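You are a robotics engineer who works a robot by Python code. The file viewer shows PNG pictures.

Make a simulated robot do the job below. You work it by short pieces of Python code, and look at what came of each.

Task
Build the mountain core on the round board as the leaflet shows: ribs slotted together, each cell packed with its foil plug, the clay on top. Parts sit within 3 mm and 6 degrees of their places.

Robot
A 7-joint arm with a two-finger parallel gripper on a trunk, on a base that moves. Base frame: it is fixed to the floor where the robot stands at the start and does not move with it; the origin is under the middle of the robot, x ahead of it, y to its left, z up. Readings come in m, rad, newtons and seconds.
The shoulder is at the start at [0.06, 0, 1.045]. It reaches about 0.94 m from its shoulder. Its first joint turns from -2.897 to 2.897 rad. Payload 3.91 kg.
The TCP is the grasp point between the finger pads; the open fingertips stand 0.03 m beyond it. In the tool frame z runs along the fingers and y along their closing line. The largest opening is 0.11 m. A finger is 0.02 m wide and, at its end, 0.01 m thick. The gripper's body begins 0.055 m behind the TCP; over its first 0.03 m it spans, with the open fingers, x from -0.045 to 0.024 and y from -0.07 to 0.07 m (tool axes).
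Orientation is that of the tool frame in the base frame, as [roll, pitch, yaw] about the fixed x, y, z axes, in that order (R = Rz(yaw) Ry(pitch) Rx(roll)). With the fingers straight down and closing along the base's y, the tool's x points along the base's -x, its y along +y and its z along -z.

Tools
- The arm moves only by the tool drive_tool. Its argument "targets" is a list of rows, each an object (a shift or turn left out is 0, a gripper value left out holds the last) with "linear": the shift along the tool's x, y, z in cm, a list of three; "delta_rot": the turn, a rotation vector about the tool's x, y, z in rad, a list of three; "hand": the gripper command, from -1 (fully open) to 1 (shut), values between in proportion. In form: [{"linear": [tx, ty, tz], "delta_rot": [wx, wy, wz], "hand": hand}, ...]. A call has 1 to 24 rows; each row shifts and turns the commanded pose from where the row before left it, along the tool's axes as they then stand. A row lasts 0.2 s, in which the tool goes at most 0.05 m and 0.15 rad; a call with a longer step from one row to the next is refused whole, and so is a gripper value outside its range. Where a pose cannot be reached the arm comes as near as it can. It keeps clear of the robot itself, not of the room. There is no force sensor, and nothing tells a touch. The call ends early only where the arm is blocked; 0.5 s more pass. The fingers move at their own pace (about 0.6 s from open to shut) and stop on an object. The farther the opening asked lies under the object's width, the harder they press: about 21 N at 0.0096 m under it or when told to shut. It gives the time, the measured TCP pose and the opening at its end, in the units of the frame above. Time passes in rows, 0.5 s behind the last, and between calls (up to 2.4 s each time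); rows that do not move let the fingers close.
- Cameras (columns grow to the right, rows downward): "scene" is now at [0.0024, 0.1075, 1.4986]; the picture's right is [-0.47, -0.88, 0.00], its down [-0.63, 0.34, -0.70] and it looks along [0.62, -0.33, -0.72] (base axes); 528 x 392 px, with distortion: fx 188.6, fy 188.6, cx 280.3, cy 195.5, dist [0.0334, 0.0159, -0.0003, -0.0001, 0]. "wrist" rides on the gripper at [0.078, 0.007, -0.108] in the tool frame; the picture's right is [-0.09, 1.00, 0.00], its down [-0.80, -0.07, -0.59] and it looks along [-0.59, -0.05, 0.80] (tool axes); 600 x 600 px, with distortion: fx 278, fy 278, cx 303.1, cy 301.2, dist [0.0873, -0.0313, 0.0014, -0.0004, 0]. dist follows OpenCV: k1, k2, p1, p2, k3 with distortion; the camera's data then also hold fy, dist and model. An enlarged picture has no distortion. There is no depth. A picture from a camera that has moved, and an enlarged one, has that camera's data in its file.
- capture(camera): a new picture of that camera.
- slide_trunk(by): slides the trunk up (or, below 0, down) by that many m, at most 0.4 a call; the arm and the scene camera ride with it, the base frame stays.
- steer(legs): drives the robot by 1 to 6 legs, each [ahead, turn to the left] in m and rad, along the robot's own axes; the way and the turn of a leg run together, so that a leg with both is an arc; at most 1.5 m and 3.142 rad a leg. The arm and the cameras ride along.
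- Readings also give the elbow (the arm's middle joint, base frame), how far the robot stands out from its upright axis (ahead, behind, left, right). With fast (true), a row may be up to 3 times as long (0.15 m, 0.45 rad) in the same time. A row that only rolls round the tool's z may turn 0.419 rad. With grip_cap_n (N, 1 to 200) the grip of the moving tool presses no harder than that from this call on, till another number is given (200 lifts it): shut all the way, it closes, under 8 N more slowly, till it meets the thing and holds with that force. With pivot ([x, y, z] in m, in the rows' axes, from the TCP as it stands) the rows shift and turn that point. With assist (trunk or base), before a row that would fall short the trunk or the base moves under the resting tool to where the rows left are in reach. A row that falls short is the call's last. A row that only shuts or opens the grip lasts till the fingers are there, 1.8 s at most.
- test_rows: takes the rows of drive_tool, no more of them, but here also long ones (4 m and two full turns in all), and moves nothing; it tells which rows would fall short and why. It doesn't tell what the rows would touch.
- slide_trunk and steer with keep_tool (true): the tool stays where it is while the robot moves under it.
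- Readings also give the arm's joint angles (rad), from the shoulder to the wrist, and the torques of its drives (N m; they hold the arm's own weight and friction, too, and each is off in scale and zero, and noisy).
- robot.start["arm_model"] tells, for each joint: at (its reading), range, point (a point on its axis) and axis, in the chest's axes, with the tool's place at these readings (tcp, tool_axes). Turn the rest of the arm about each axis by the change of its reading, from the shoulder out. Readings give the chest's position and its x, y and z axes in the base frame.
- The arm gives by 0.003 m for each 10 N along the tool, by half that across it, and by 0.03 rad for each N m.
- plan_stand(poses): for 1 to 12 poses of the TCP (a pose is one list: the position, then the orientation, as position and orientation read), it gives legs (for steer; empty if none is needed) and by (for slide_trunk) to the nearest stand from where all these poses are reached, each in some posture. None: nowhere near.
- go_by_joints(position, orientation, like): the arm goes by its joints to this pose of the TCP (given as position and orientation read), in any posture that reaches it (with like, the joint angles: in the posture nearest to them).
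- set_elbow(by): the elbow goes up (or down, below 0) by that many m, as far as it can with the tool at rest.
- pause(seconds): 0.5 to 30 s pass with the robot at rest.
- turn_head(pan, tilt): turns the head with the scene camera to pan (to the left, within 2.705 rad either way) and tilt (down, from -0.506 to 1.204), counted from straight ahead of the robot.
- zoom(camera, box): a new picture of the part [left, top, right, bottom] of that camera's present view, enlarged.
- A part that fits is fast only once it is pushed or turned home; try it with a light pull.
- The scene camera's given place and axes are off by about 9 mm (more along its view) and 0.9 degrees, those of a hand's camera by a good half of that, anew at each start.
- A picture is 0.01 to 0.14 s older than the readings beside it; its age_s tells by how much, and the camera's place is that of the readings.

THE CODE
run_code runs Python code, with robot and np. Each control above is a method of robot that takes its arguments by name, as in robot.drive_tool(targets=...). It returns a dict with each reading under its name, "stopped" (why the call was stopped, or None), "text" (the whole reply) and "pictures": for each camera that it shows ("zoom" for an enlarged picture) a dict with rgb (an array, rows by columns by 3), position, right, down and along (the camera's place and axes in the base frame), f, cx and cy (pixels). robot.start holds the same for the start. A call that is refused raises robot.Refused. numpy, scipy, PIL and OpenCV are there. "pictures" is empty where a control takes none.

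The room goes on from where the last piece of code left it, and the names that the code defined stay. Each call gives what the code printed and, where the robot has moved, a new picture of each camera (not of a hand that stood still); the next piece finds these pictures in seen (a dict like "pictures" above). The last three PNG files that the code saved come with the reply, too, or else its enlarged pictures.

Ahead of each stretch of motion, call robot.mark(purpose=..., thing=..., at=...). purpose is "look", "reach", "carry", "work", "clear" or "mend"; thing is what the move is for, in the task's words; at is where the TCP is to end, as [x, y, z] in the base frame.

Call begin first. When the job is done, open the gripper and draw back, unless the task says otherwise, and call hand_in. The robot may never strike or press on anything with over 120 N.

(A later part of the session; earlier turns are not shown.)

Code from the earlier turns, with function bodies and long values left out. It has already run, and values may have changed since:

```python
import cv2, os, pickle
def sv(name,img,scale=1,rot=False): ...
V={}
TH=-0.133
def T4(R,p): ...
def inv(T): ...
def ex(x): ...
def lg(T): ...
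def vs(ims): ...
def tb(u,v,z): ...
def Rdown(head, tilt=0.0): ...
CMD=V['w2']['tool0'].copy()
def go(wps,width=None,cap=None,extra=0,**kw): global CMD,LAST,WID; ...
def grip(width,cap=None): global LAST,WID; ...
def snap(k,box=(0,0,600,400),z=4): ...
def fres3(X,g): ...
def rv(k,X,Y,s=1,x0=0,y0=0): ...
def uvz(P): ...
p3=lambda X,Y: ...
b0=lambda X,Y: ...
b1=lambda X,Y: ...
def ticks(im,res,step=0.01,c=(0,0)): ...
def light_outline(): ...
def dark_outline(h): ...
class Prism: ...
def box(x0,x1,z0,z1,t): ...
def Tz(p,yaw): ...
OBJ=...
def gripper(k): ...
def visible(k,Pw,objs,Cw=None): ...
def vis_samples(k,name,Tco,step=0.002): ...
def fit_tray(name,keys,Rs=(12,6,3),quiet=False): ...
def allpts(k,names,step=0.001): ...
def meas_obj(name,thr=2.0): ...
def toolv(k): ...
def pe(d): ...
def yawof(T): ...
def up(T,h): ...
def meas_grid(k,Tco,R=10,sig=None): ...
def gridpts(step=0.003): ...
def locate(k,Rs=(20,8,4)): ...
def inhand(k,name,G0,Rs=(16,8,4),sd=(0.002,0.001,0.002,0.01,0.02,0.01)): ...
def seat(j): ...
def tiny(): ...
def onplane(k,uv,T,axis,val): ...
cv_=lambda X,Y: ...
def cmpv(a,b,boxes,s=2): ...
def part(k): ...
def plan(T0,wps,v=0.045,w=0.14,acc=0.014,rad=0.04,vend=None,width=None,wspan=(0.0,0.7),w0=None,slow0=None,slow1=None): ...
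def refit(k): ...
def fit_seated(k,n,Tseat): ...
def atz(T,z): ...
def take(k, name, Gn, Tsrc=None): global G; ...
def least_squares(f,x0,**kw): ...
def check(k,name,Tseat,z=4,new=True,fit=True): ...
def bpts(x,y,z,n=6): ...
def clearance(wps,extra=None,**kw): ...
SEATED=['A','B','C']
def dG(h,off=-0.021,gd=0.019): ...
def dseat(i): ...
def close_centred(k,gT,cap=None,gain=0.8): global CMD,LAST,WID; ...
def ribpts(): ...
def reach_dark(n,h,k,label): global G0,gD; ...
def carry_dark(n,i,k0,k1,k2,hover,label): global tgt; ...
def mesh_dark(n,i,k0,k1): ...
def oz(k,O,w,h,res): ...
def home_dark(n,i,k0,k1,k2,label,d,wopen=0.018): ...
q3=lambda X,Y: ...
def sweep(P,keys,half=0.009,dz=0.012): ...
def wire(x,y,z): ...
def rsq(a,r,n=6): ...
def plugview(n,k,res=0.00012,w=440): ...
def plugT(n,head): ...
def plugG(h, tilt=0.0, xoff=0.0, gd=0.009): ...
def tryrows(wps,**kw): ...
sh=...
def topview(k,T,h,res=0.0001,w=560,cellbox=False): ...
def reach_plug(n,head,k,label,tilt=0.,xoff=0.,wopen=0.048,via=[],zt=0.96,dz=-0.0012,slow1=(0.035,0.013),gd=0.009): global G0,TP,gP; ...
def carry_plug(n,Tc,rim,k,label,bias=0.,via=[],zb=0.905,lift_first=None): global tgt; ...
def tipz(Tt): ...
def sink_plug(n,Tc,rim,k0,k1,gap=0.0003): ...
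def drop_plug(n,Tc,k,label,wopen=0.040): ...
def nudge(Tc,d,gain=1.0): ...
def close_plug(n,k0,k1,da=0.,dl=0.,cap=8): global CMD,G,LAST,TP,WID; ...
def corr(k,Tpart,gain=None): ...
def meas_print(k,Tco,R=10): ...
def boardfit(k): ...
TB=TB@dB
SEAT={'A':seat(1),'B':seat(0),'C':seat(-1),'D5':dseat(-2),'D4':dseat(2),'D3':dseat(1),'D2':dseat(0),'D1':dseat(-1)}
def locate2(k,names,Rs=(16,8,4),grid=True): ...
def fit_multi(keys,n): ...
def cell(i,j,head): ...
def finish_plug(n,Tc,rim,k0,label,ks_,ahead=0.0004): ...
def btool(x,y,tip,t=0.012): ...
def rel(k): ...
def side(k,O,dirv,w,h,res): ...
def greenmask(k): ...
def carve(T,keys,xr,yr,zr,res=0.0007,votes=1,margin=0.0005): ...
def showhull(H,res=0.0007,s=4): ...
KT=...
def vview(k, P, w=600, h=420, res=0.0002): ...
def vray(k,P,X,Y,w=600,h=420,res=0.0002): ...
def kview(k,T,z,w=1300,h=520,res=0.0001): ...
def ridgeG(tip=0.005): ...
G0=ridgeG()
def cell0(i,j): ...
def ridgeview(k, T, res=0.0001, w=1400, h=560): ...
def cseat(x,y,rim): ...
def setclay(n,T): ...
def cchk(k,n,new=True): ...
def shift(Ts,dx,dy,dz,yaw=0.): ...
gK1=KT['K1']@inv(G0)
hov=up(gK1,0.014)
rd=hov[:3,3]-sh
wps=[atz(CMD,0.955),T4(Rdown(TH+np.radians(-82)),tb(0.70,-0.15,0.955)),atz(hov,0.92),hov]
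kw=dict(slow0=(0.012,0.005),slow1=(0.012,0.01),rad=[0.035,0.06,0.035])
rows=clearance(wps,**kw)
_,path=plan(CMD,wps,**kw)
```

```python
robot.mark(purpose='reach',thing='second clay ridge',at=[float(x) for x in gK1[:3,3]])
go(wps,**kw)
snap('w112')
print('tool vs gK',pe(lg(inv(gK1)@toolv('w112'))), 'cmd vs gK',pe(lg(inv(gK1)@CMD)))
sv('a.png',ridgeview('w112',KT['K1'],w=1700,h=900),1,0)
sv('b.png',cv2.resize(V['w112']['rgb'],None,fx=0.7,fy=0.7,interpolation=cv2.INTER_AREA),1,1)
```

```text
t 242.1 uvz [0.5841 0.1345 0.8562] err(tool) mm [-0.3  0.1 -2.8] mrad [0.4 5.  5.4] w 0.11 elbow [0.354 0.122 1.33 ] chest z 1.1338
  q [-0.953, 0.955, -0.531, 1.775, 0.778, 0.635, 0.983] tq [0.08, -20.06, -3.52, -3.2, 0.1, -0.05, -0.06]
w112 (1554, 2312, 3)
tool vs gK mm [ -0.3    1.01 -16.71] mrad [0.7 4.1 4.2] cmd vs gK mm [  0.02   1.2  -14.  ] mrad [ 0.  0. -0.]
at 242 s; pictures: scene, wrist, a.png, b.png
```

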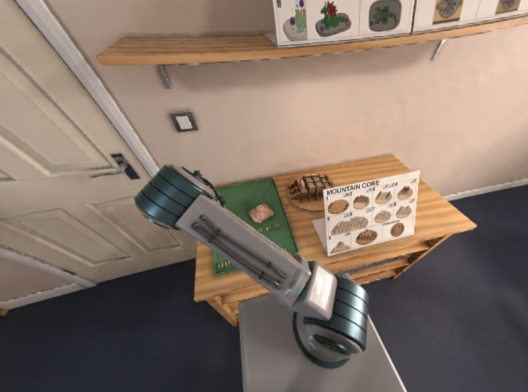

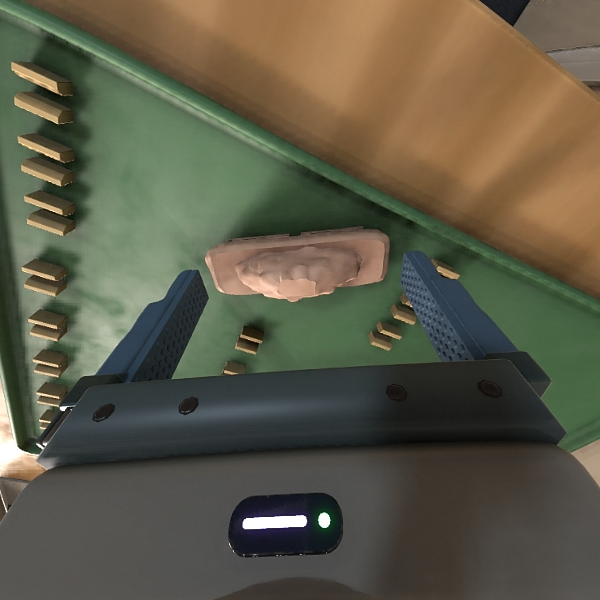

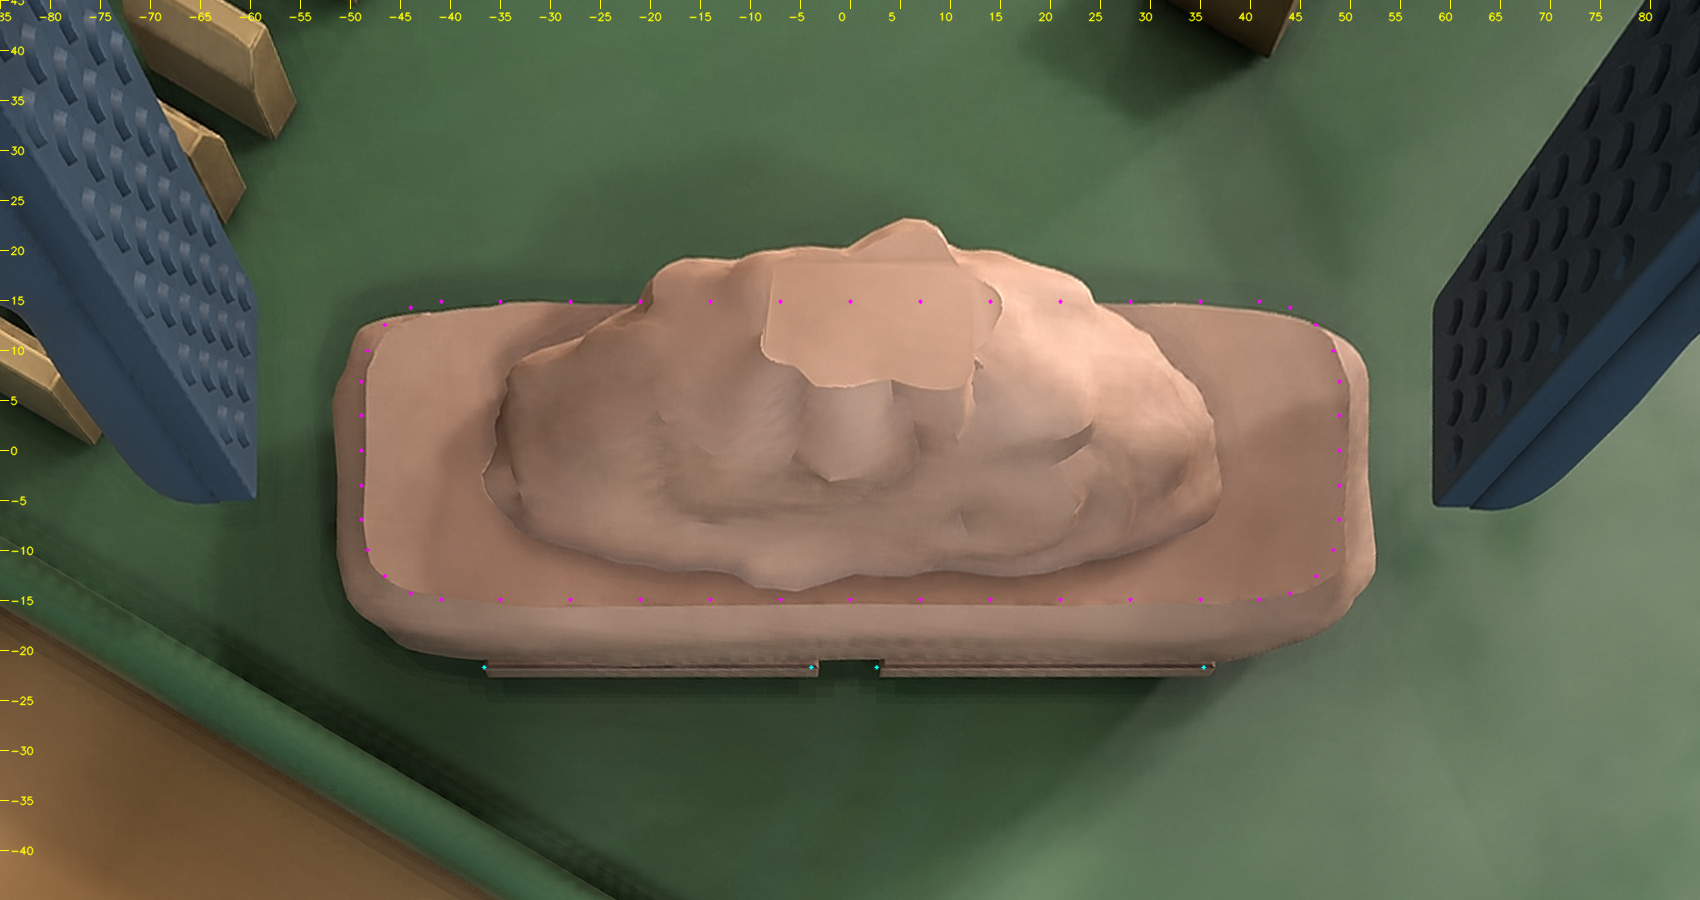

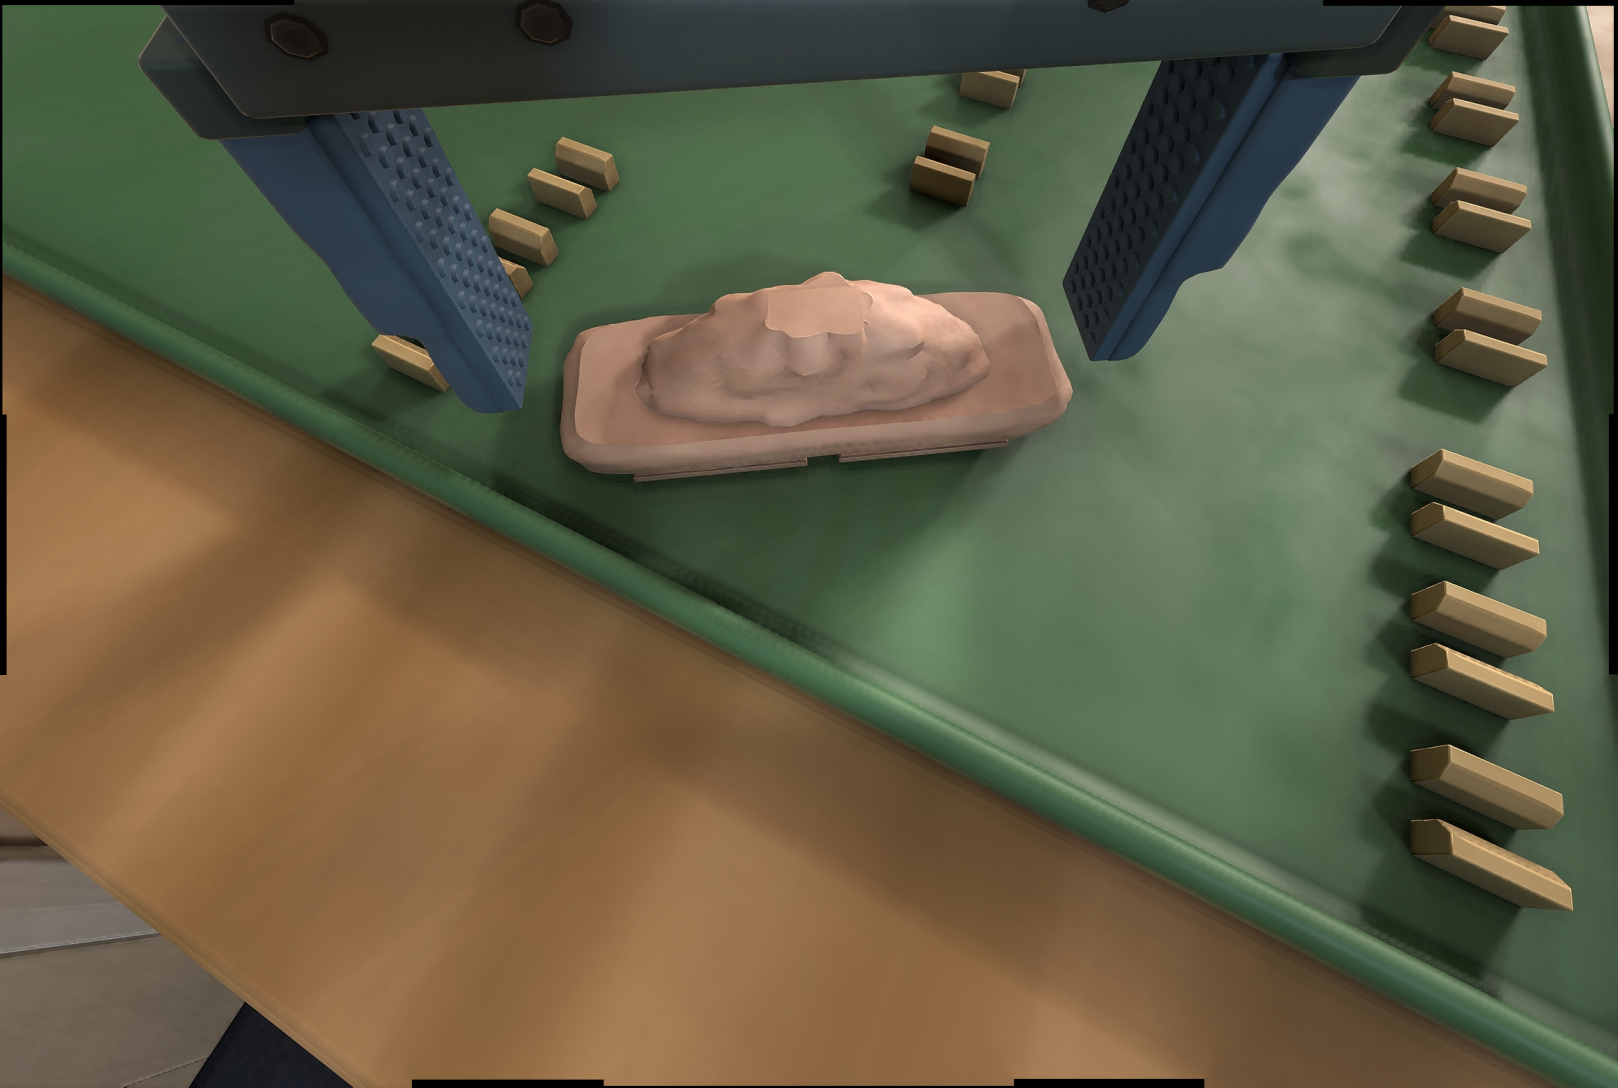

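```python
KT['K1']=KT['K1']@ex(np.array([-0.0007,0.0005,0,0,0,0.002]))
gK1=KT['K1']@inv(G0)
e=lg(inv(gK1)@toolv('w112'));print(pe(e))
C1=CMD@ex(np.array([-e[0],-e[1],0.005,0,0,-e[5]*0.6]));C2=C1@ex(np.array([0,0,0.0105,0,0,0]))
go([C1,C2],v=0.005,acc=0.01)
snap('w113')
print('tool vs gK',pe(lg(inv(gK1)@toolv('w113'))), 'cmd vs gK',pe(lg(inv(gK1)@CMD)))
T=toolv('w113')@G0;T[2,3]=KT['K1'][2,3]
sv('a.png',ridgeview('w113',T),1,0)
```

```text
mm [ -0.8    1.71 -16.71] mrad [0.7 4.1 6.2]
t 243.2 uvz [0.5816 0.1352 0.8386] err(tool) mm [ 0.7 -0.1 -0.7] mrad [ 1.6  3.  -1.9] w 0.11 elbow [0.358 0.126 1.314] chest z 1.1351
  q [-0.956, 0.993, -0.525, 1.768, 0.824, 0.616, 0.946] tq [-0.3, -20.51, -3.85, -2.54, 0.11, -0.05, -0.03]
w113 (1554, 2312, 3)
tool vs gK mm [0.88 0.32 0.23] mrad [ 2.   2.9 -3.3] cmd vs gK mm [0.32 0.19 1.5 ] mrad [ 0.   0.  -1.7]
at 243 s; pictures: scene, wrist, a.png
```

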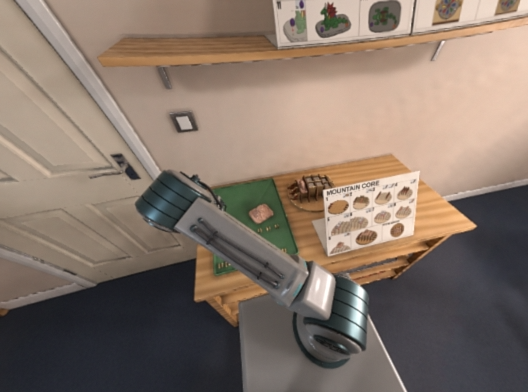

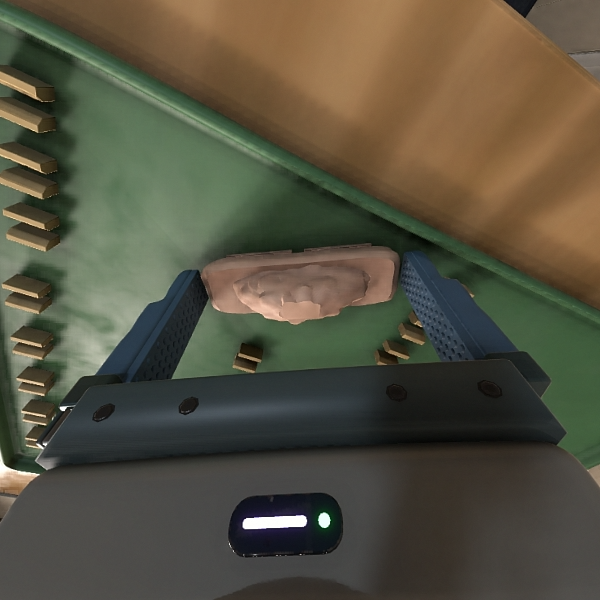

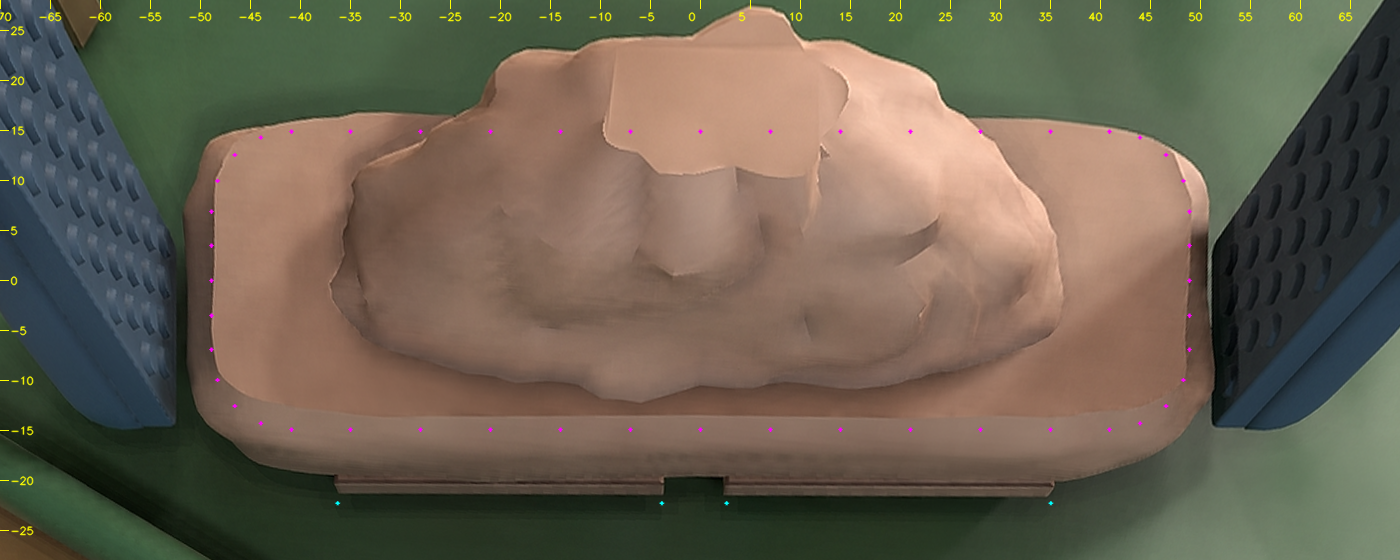

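```python
grip(0.0,12)
snap('w114')
sv('a.png',vs([ridgeview('w114',toolv('w114')@G0),ridgeview('w107',toolv('w107')@G0)]),1,0)
```

```text
t 243.9 uvz [0.5814 0.135  0.8385] err(tool) mm [ 0.6 -0.3 -0.6] mrad [-0.6  3.  -1.9] w 0.1071 elbow [0.36  0.125 1.315] chest z 1.135
  q [-0.955, 0.993, -0.525, 1.77, 0.824, 0.614, 0.944] tq [-0.33, -20.19, -3.79, -2.87, 0.05, 0.09, 0.02]
w114 (1554, 2312, 3)
at 244 s; pictures: scene, wrist, a.png
```

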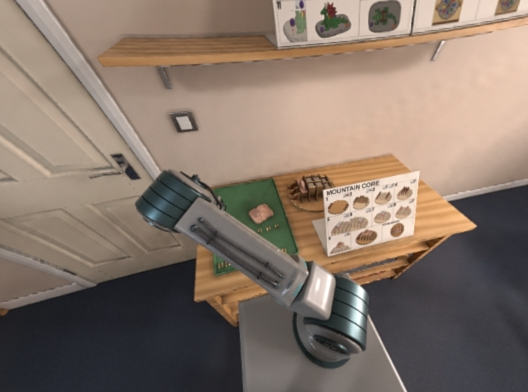

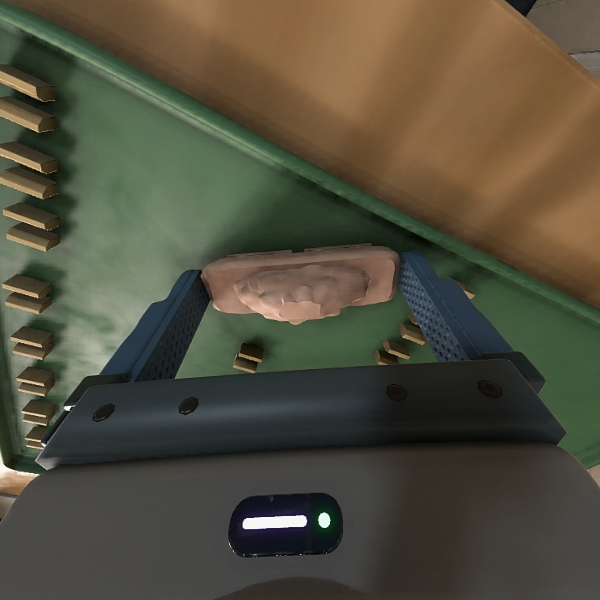

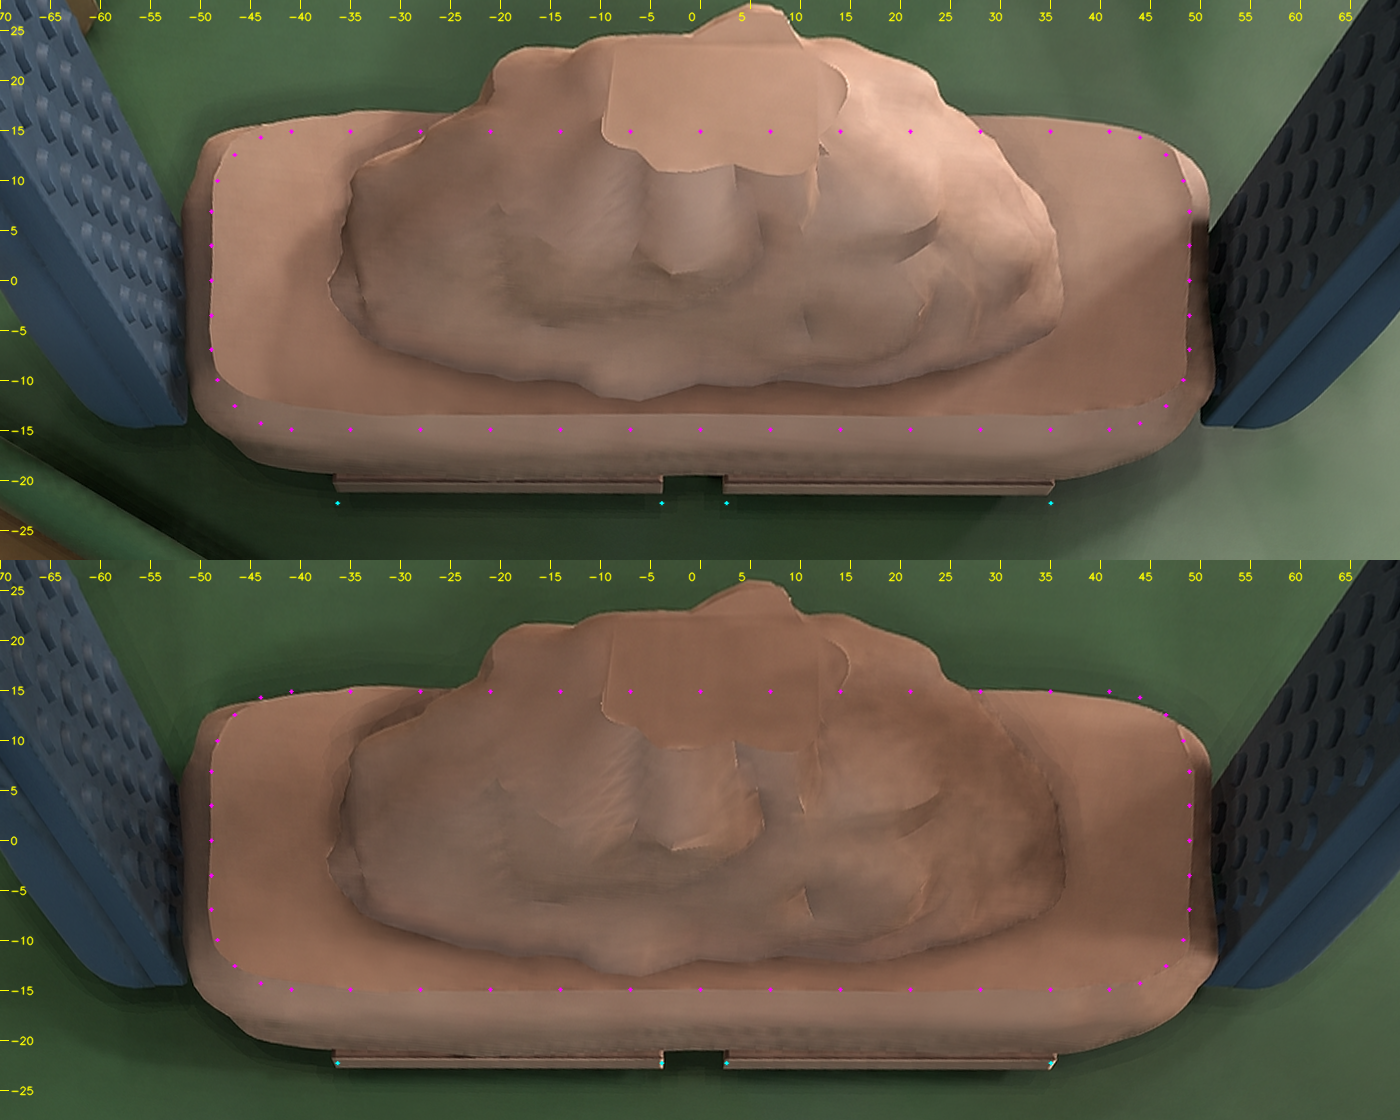

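```python
G=G0@ex(np.array([0,-0.0017,-0.0002,0,0,-0.002]))
sv('a.png',ridgeview('w114',toolv('w114')@G),1,0)
SEAT['K1']=cseat(0.06375,0.0005,0.058)
OBJ['K1s']=[box(-0.054,0.054,0.0,0.0145,0.036),CMD@G]
OBJ['K1c']=[box(-0.037,0.037,0.014,0.035,0.027),CMD@G]
hov=cseat(0.0660,0.0005,0.058+0.004+0.006)@inv(G)
rd=hov[:3,3]-sh;rd[2]=0;hov[:3,3]+=0.0008*rd/np.linalg.norm(rd)
zt=0.918+0.035
wps=[atz(CMD,0.935),T4(Rdown(TH+np.radians(-80)),tb(0.70,-0.16,zt+0.003)),atz(cseat(0.071,0.0005,0.05)@inv(G),zt),hov]
kw=dict(slow0=(0.01,0.008),slow1=(0.018,0.009),rad=[0.04,0.06,0.022])
rows=clearance(wps,**kw)
print(robot.test_rows(targets=rows[:24])['text'][:600])
_,path=plan(CMD,wps,**kw)
for T in path: print(np.round((inv(TB)@T@G)[:3,3]*1000,1),np.round(uvz((T@G)[:3,3]),3))
```

```text
rows 22 leaflet clearance 0.104 shelf 0.185
every row is in reach
[-476.1 -206.9   -6.5] [0.583 0.133 0.809]
[-476.1 -206.9    2.8] [0.583 0.133 0.818]
[-476.1 -206.9   23.6] [0.583 0.133 0.839]
[-475.2 -206.5   56.5] [0.583 0.132 0.872]
[-458.5 -198.2   82.3] [0.59  0.115 0.898]
[-422.7 -180.4   88.5] [0.605 0.078 0.904]
[-383.7 -161.1   91.4] [0.621 0.037 0.907]
[-344.7 -141.8   94.3] [ 0.637 -0.003  0.91 ]
[-305.7 -122.4   97.2] [ 0.653 -0.044  0.912]
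[-266.7 -103.1  100.1] [ 0.669 -0.084  0.915]
[-227.6  -84.1  102.8] [ 0.685 -0.124  0.918]
[-187.4  -67.8  104.5] [ 0.698 -0.166  0.92 ]
[-146.1  -54.6  105. ] [ 0.708 -0.208  0.92 ]
[-103.9  -43.7  104.6] [ 0.715 -0.251  0.92 ]
[-61.6 -33.  104.1] [ 0.722 -0.294  0.919]
[-19.3 -22.3 103.6] [ 0.73  -0.337  0.919]
[ 23.  -11.7 103.1] [ 0.737 -0.38   0.918]
[ 58.4  -2.6 102.1] [ 0.743 -0.416  0.917]
[68.8  0.6 90. ] [ 0.745 -0.427  0.905]
[68.1  1.  79.1] [ 0.746 -0.426  0.894]
[67.1  1.1 70.4] [ 0.746 -0.425  0.886]
[66.3  1.2 64. ] [ 0.746 -0.424  0.879]
at 244 s; pictures: scene, wrist, a.png
```

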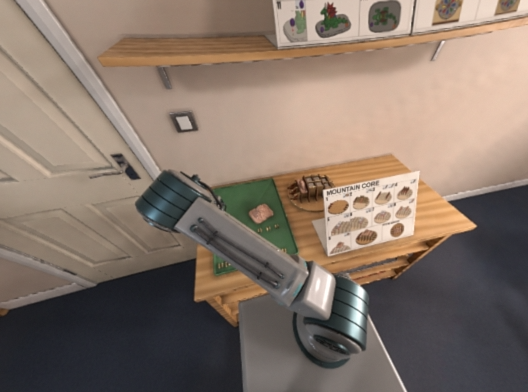

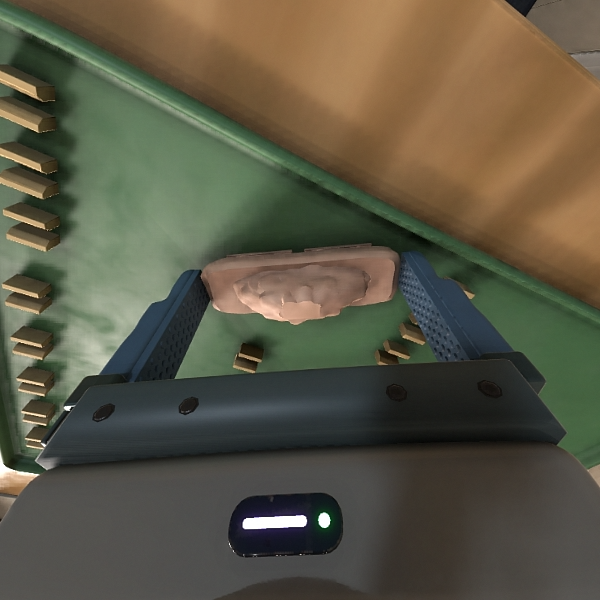

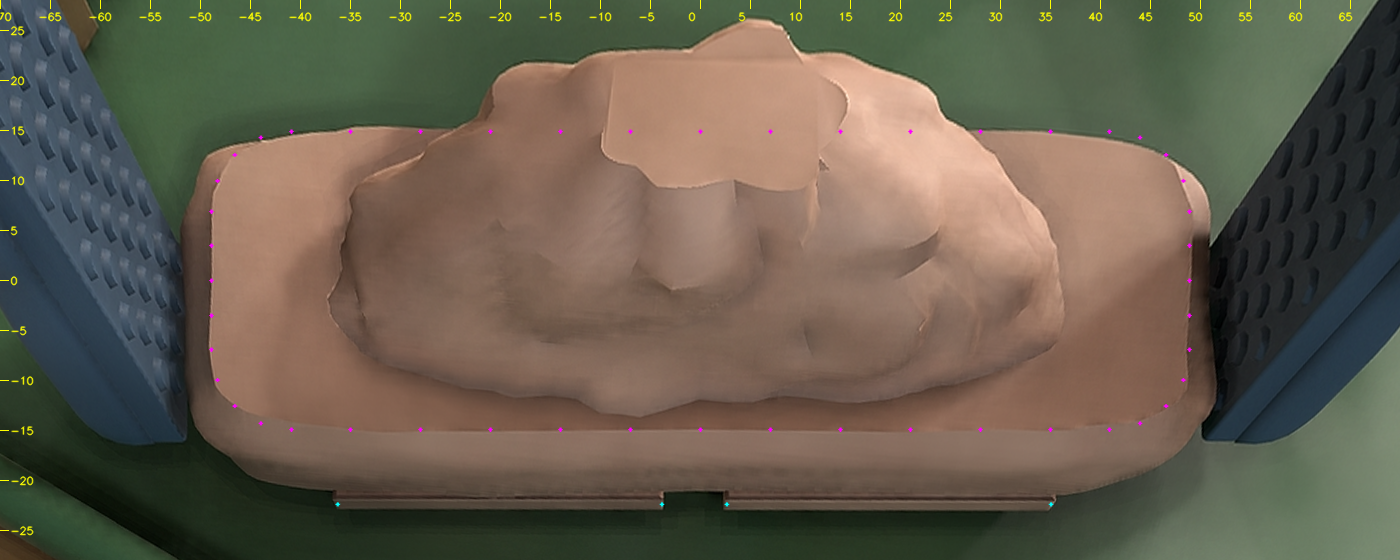

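```python
robot.mark(purpose='carry',thing='second clay ridge',at=[float(x) for x in (SEAT['K1']@inv(G))[:3,3]])
go(wps,**kw)
SEATED.extend(['K2s','K2c'])
d=cchk('w115','K1')
sv('a.png',ridgeview('w115',part('w115'),h=800),1,0)
sv('b.png',cv2.resize(V['w115']['rgb'],None,fx=0.7,fy=0.7,interpolation=cv2.INTER_AREA),1,1)
sv('c.png',ridgeview('w115',SEAT['K2'],h=700),1,0)
```

```text
t 248.8 uvz [ 0.7458 -0.4236  0.9149] err(tool) mm [-1.  -0.6 -0.5] mrad [0.6 2.  4.5] w 0.107 elbow [ 0.503 -0.204  1.245] chest z 1.1342
  q [0.101, 1.199, -0.73, 1.061, 0.759, 1.127, 0.834] tq [-0.81, -25.69, -5.27, -4.21, 0.09, 0.02, 0.0]
w115 (1554, 2312, 3)
w115 [2.9, 0.6, 1.0, 2.0, 0.8, 1.3, 1.6, 0.2] vs reading mm [ 1.82 -0.34  0.43] mrad [-0.8  1.7  0.3]
part vs seat mm [-0.16 -1.39 10.58] mrad [ 3.2 -0.5 -4.6]
at 249 s; pictures: scene, wrist, a.png, b.png, c.png
```

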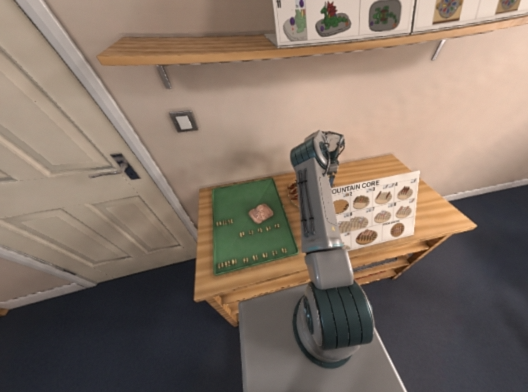

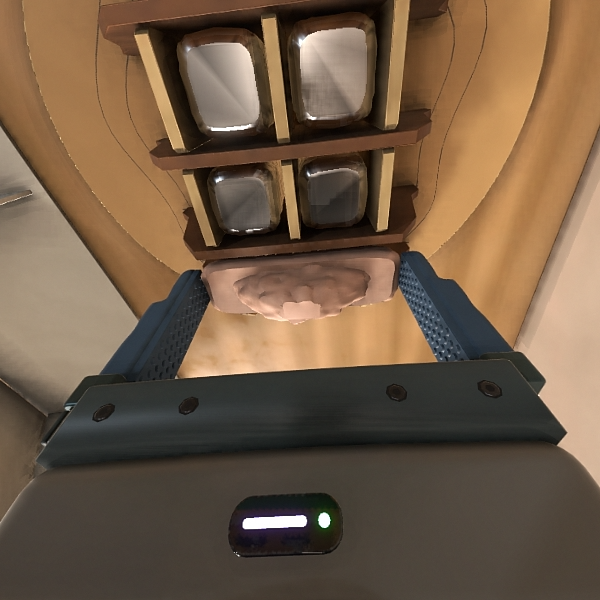

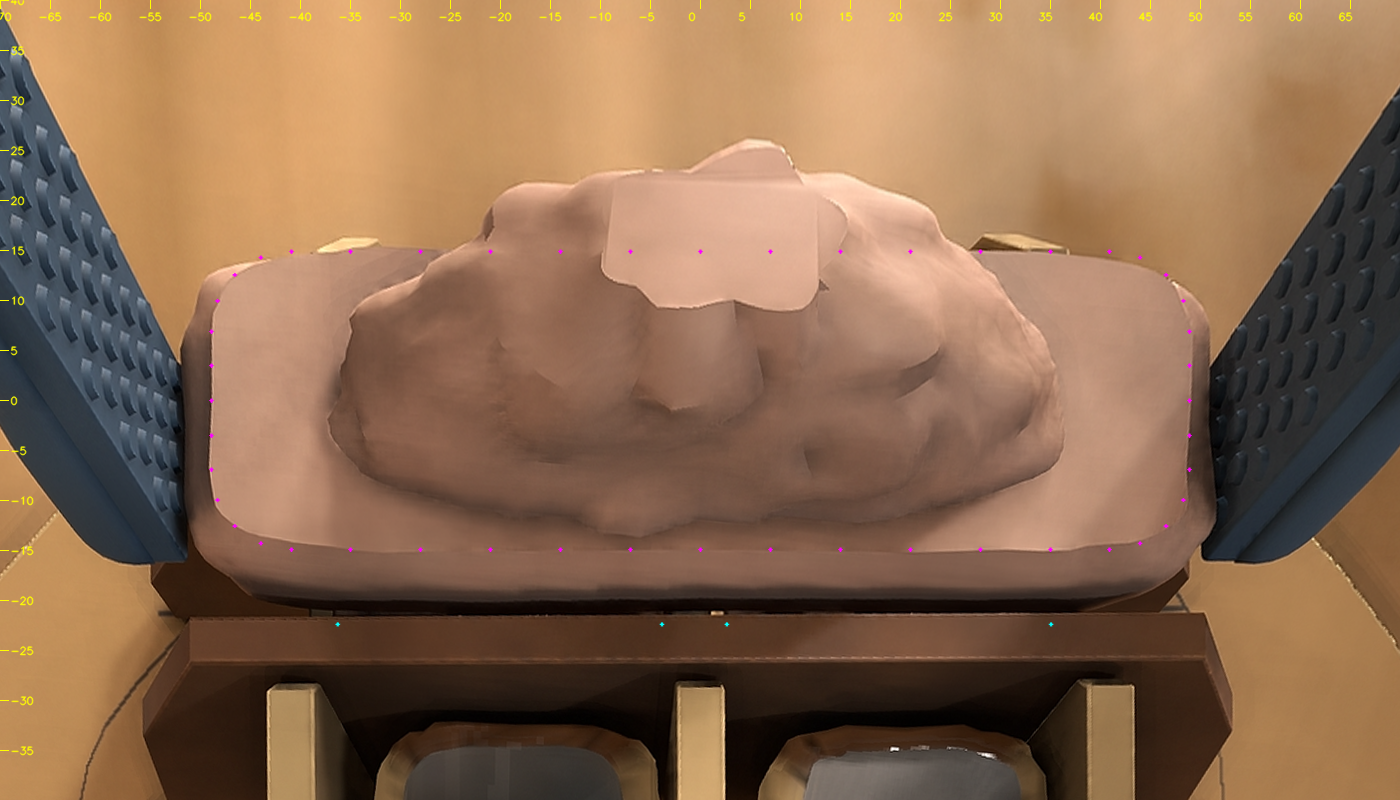

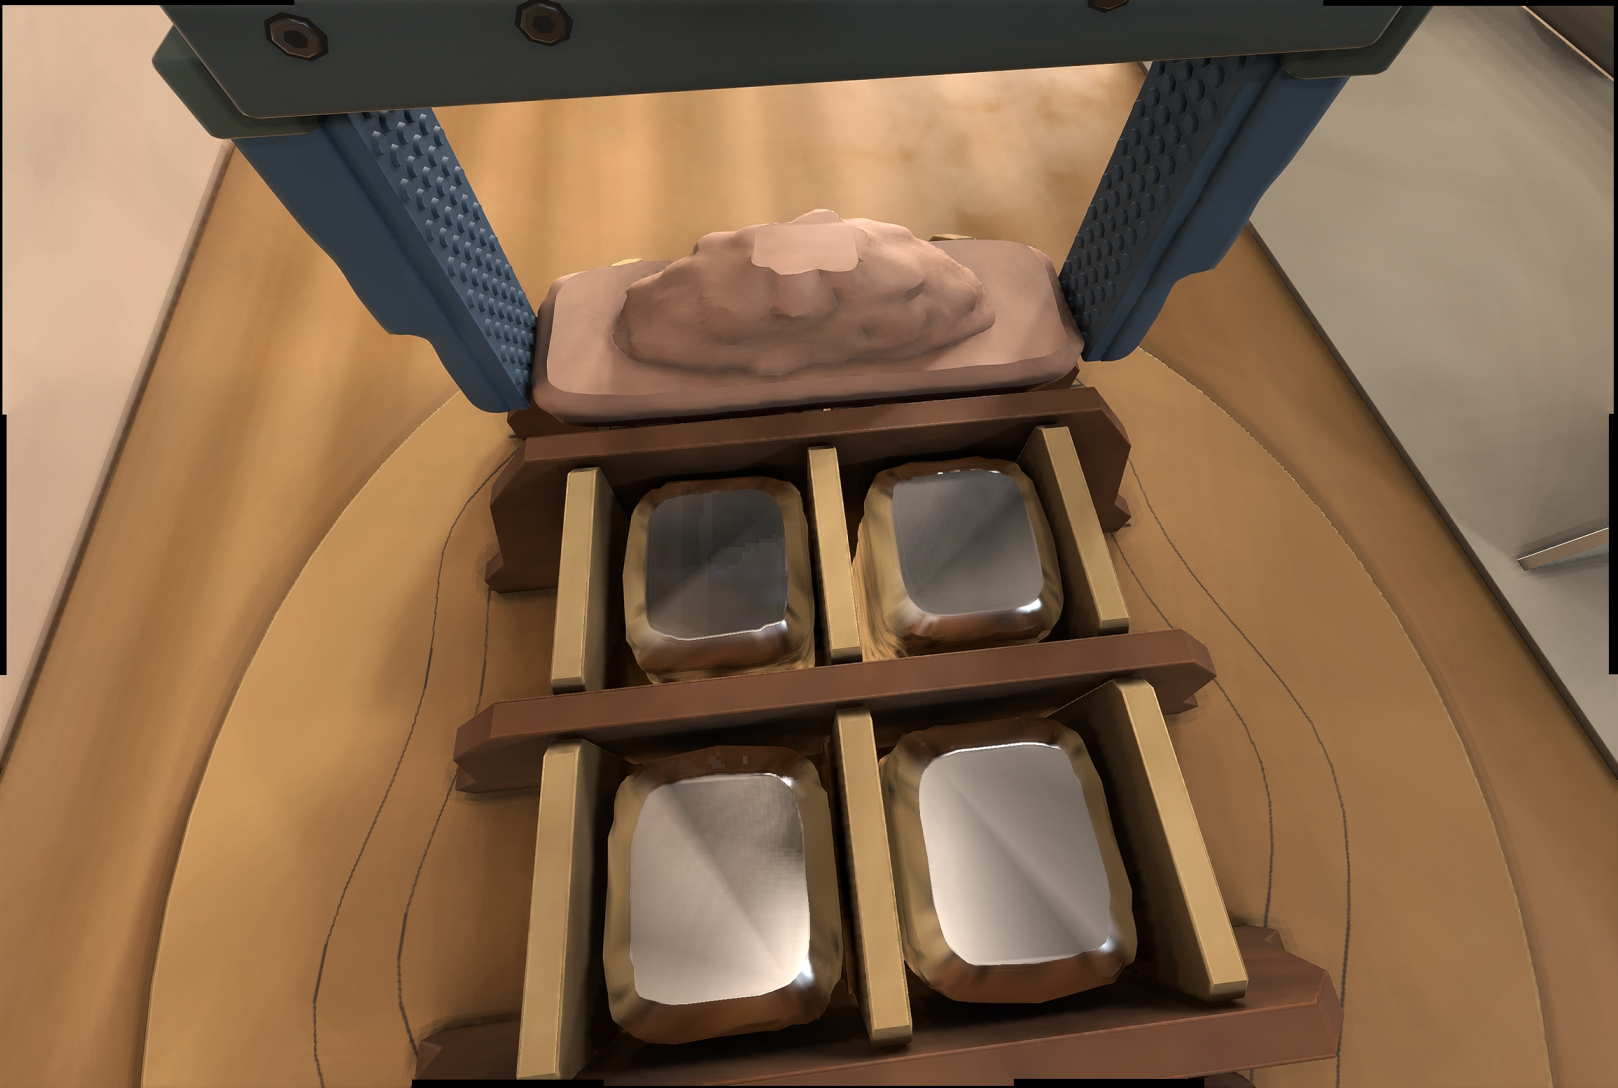

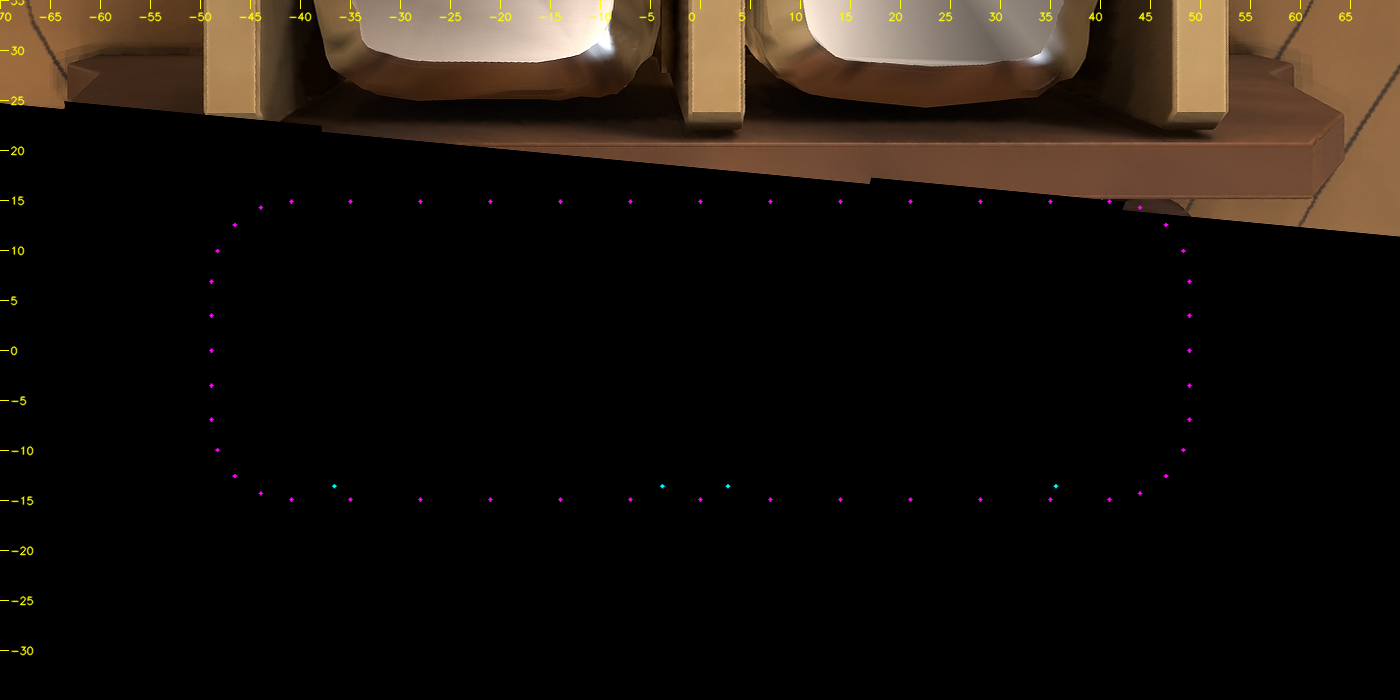

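```python
C1=shift(SEAT['K1'],0.0,0.0011,-0.003,0.002);C2=shift(SEAT['K1'],0.0,0.0012,-0.006,0.002)
go([C1,C2],v=0.003,acc=0.01)
d=cchk('w116','K1')
sv('a.png',ridgeview('w116',part('w116'),h=800),1,0)
```

```text
t 249.7 uvz [ 0.7464 -0.42    0.9099] err(tool) mm [ 1.4 -0.3 -1.5] mrad [0.6 2.  6.5] w 0.107 elbow [ 0.502 -0.202  1.243] chest z 1.1342
  q [0.099, 1.206, -0.724, 1.063, 0.761, 1.119, 0.834] tq [-0.57, -25.34, -5.2, -4.73, 0.01, -0.03, 0.01]
w116 (1554, 2312, 3)
w116 [2.9, 0.6, 1.0, 0.8, 1.2, 1.2, 0.2] vs reading mm [ 0.46 -0.05  1.24] mrad [-0.1  1.4  0.5]
part vs seat mm [0.15 0.65 4.19] mrad [ 3.   0.1 -4. ]
at 250 s; pictures: scene, wrist, a.png
```

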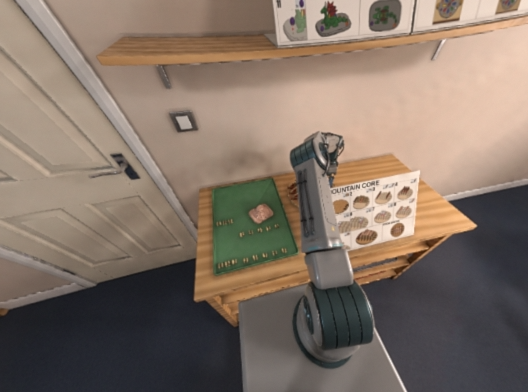

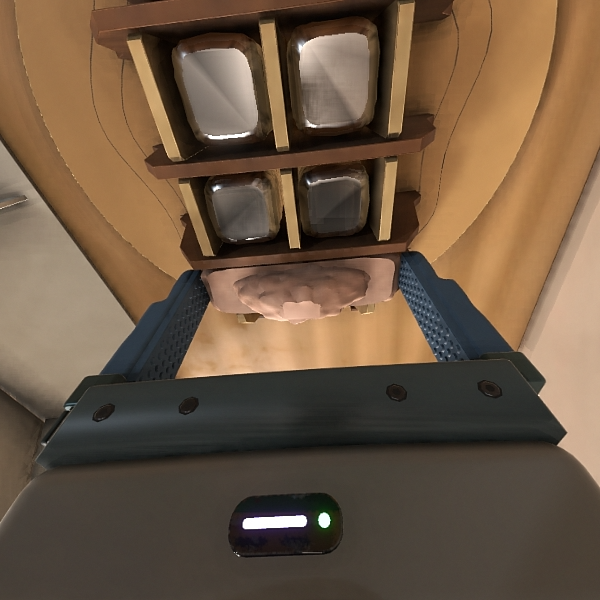

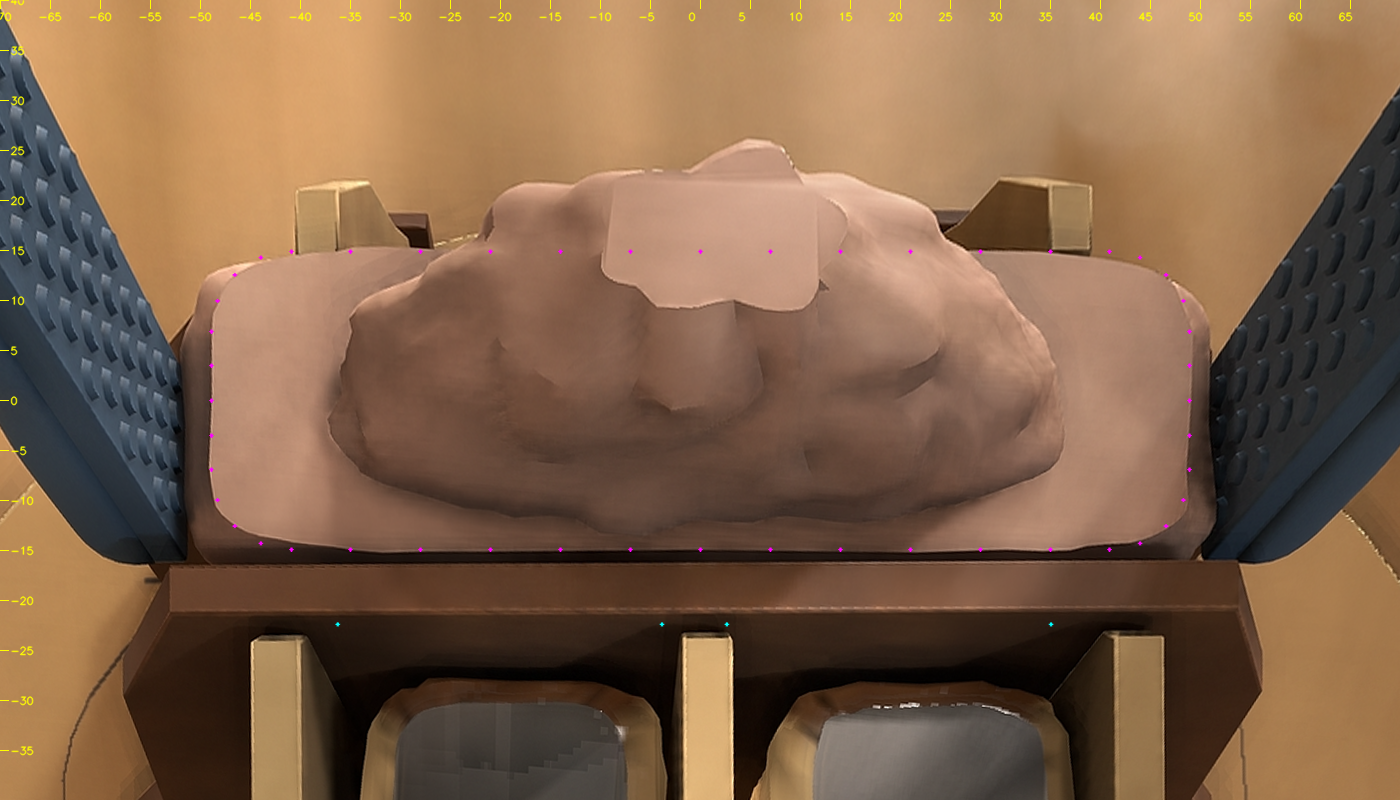

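```python
go([shift(SEAT['K1'],-0.0001,-0.0005,-0.0051,0.0)],v=0.003,acc=0.01)
d=cchk('w117','K1')
sv('a.png',ridgeview('w117',part('w117'),h=800),1,0)
```

```text
t 250.3 uvz [ 0.7446 -0.4213  0.9031] err(tool) mm [ 0.5 -1.8  0.2] mrad [0.6 2.  6.5] w 0.107 elbow [ 0.507 -0.201  1.238] chest z 1.1342
  q [0.101, 1.213, -0.721, 1.065, 0.764, 1.11, 0.831] tq [-0.49, -25.47, -5.25, -4.29, 0.07, -0.08, -0.06]
w117 (1554, 2312, 3)
w117 [2.8, 0.6, 1.0, 0.7, 1.1, 0.9, 0.2] vs reading mm [ 0.55  0.03 -0.03] mrad [-0.3  1.5  0. ]
part vs seat mm [-0.69 -0.46 -1.25] mrad [ 3.2  0.4 -4. ]
at 250 s; pictures: scene, wrist, a.png
```

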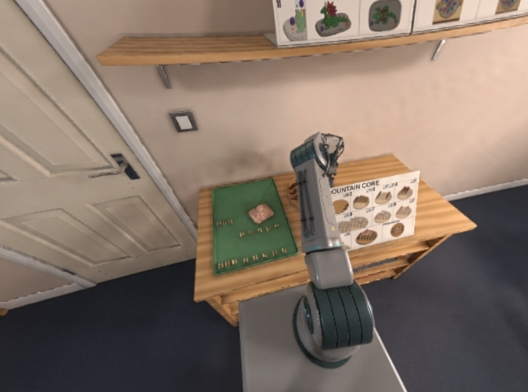

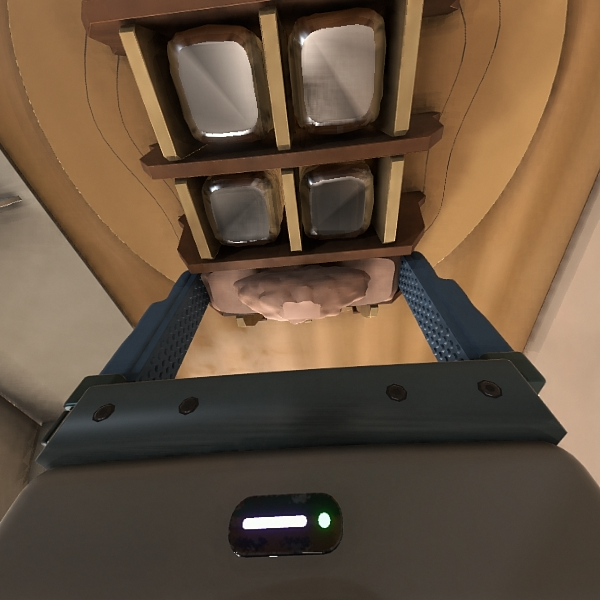

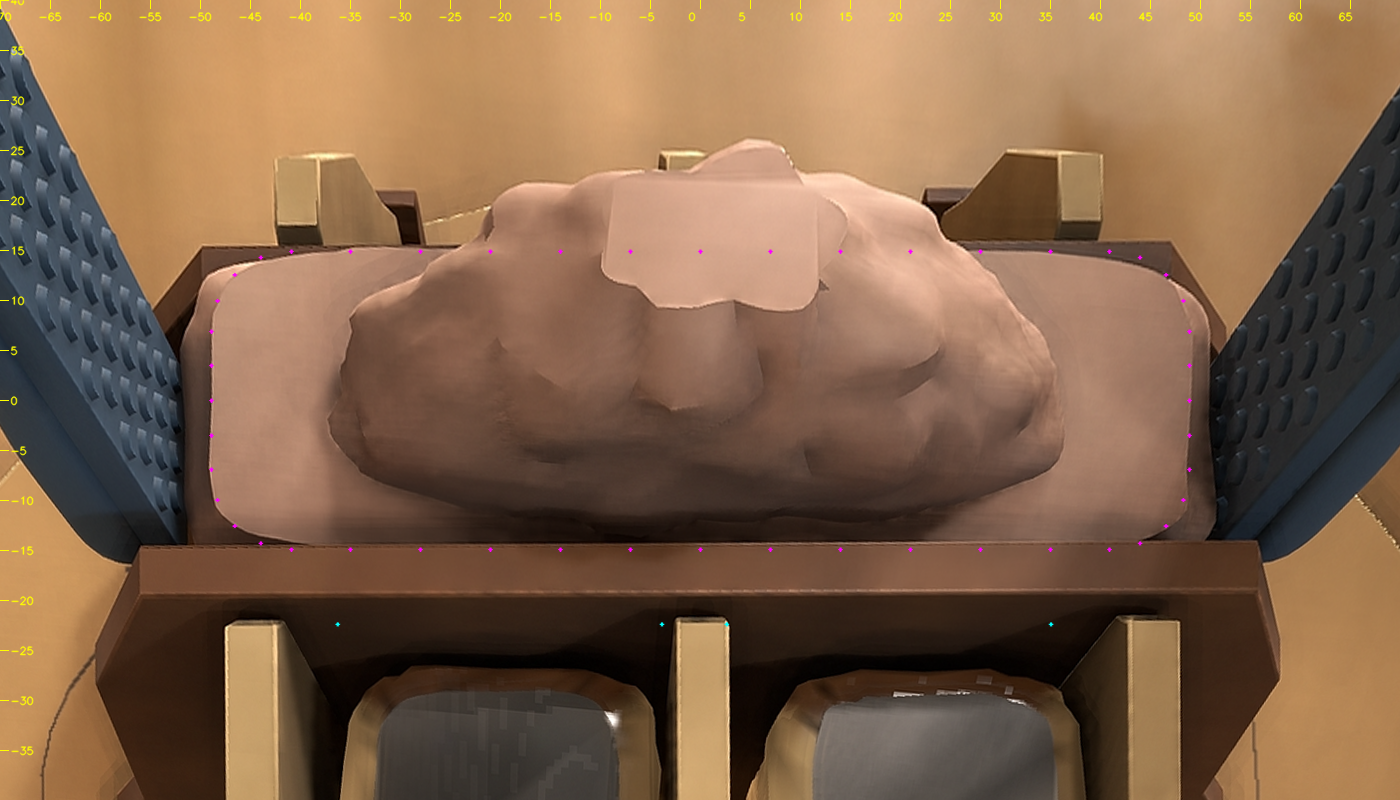

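```python
robot.mark(purpose='clear',thing='second clay ridge',at=[float(x) for x in up(CMD,0.06)[:3,3]])
grip(0.11)
d=cchk('w118','K1')
sv('a.png',vs([ridgeview('w118',part('w117'),h=600),ridgeview('w117',part('w117'),h=600)]),1,0)
```

```text
t 251.0 uvz [ 0.7446 -0.4212  0.9031] err(tool) mm [ 0.6 -1.8  0.2] mrad [0.6 2.  6.5] w 0.1099 elbow [ 0.502 -0.201  1.241] chest z 1.1342
  q [0.101, 1.213, -0.721, 1.063, 0.764, 1.11, 0.833] tq [-0.14, -25.48, -5.02, -4.16, 0.05, -0.03, -0.04]
w118 (1554, 2312, 3)
w118 [2.7, 0.6, 0.9, 0.7, 1.1, 1.0, 0.2] vs reading mm [ 0.58  0.04 -0.01] mrad [-0.3  1.4  0.1]
part vs seat mm [-0.73 -0.34 -1.3 ] mrad [ 3.1  0.4 -4. ]
at 251 s; pictures: scene, wrist, a.png
```

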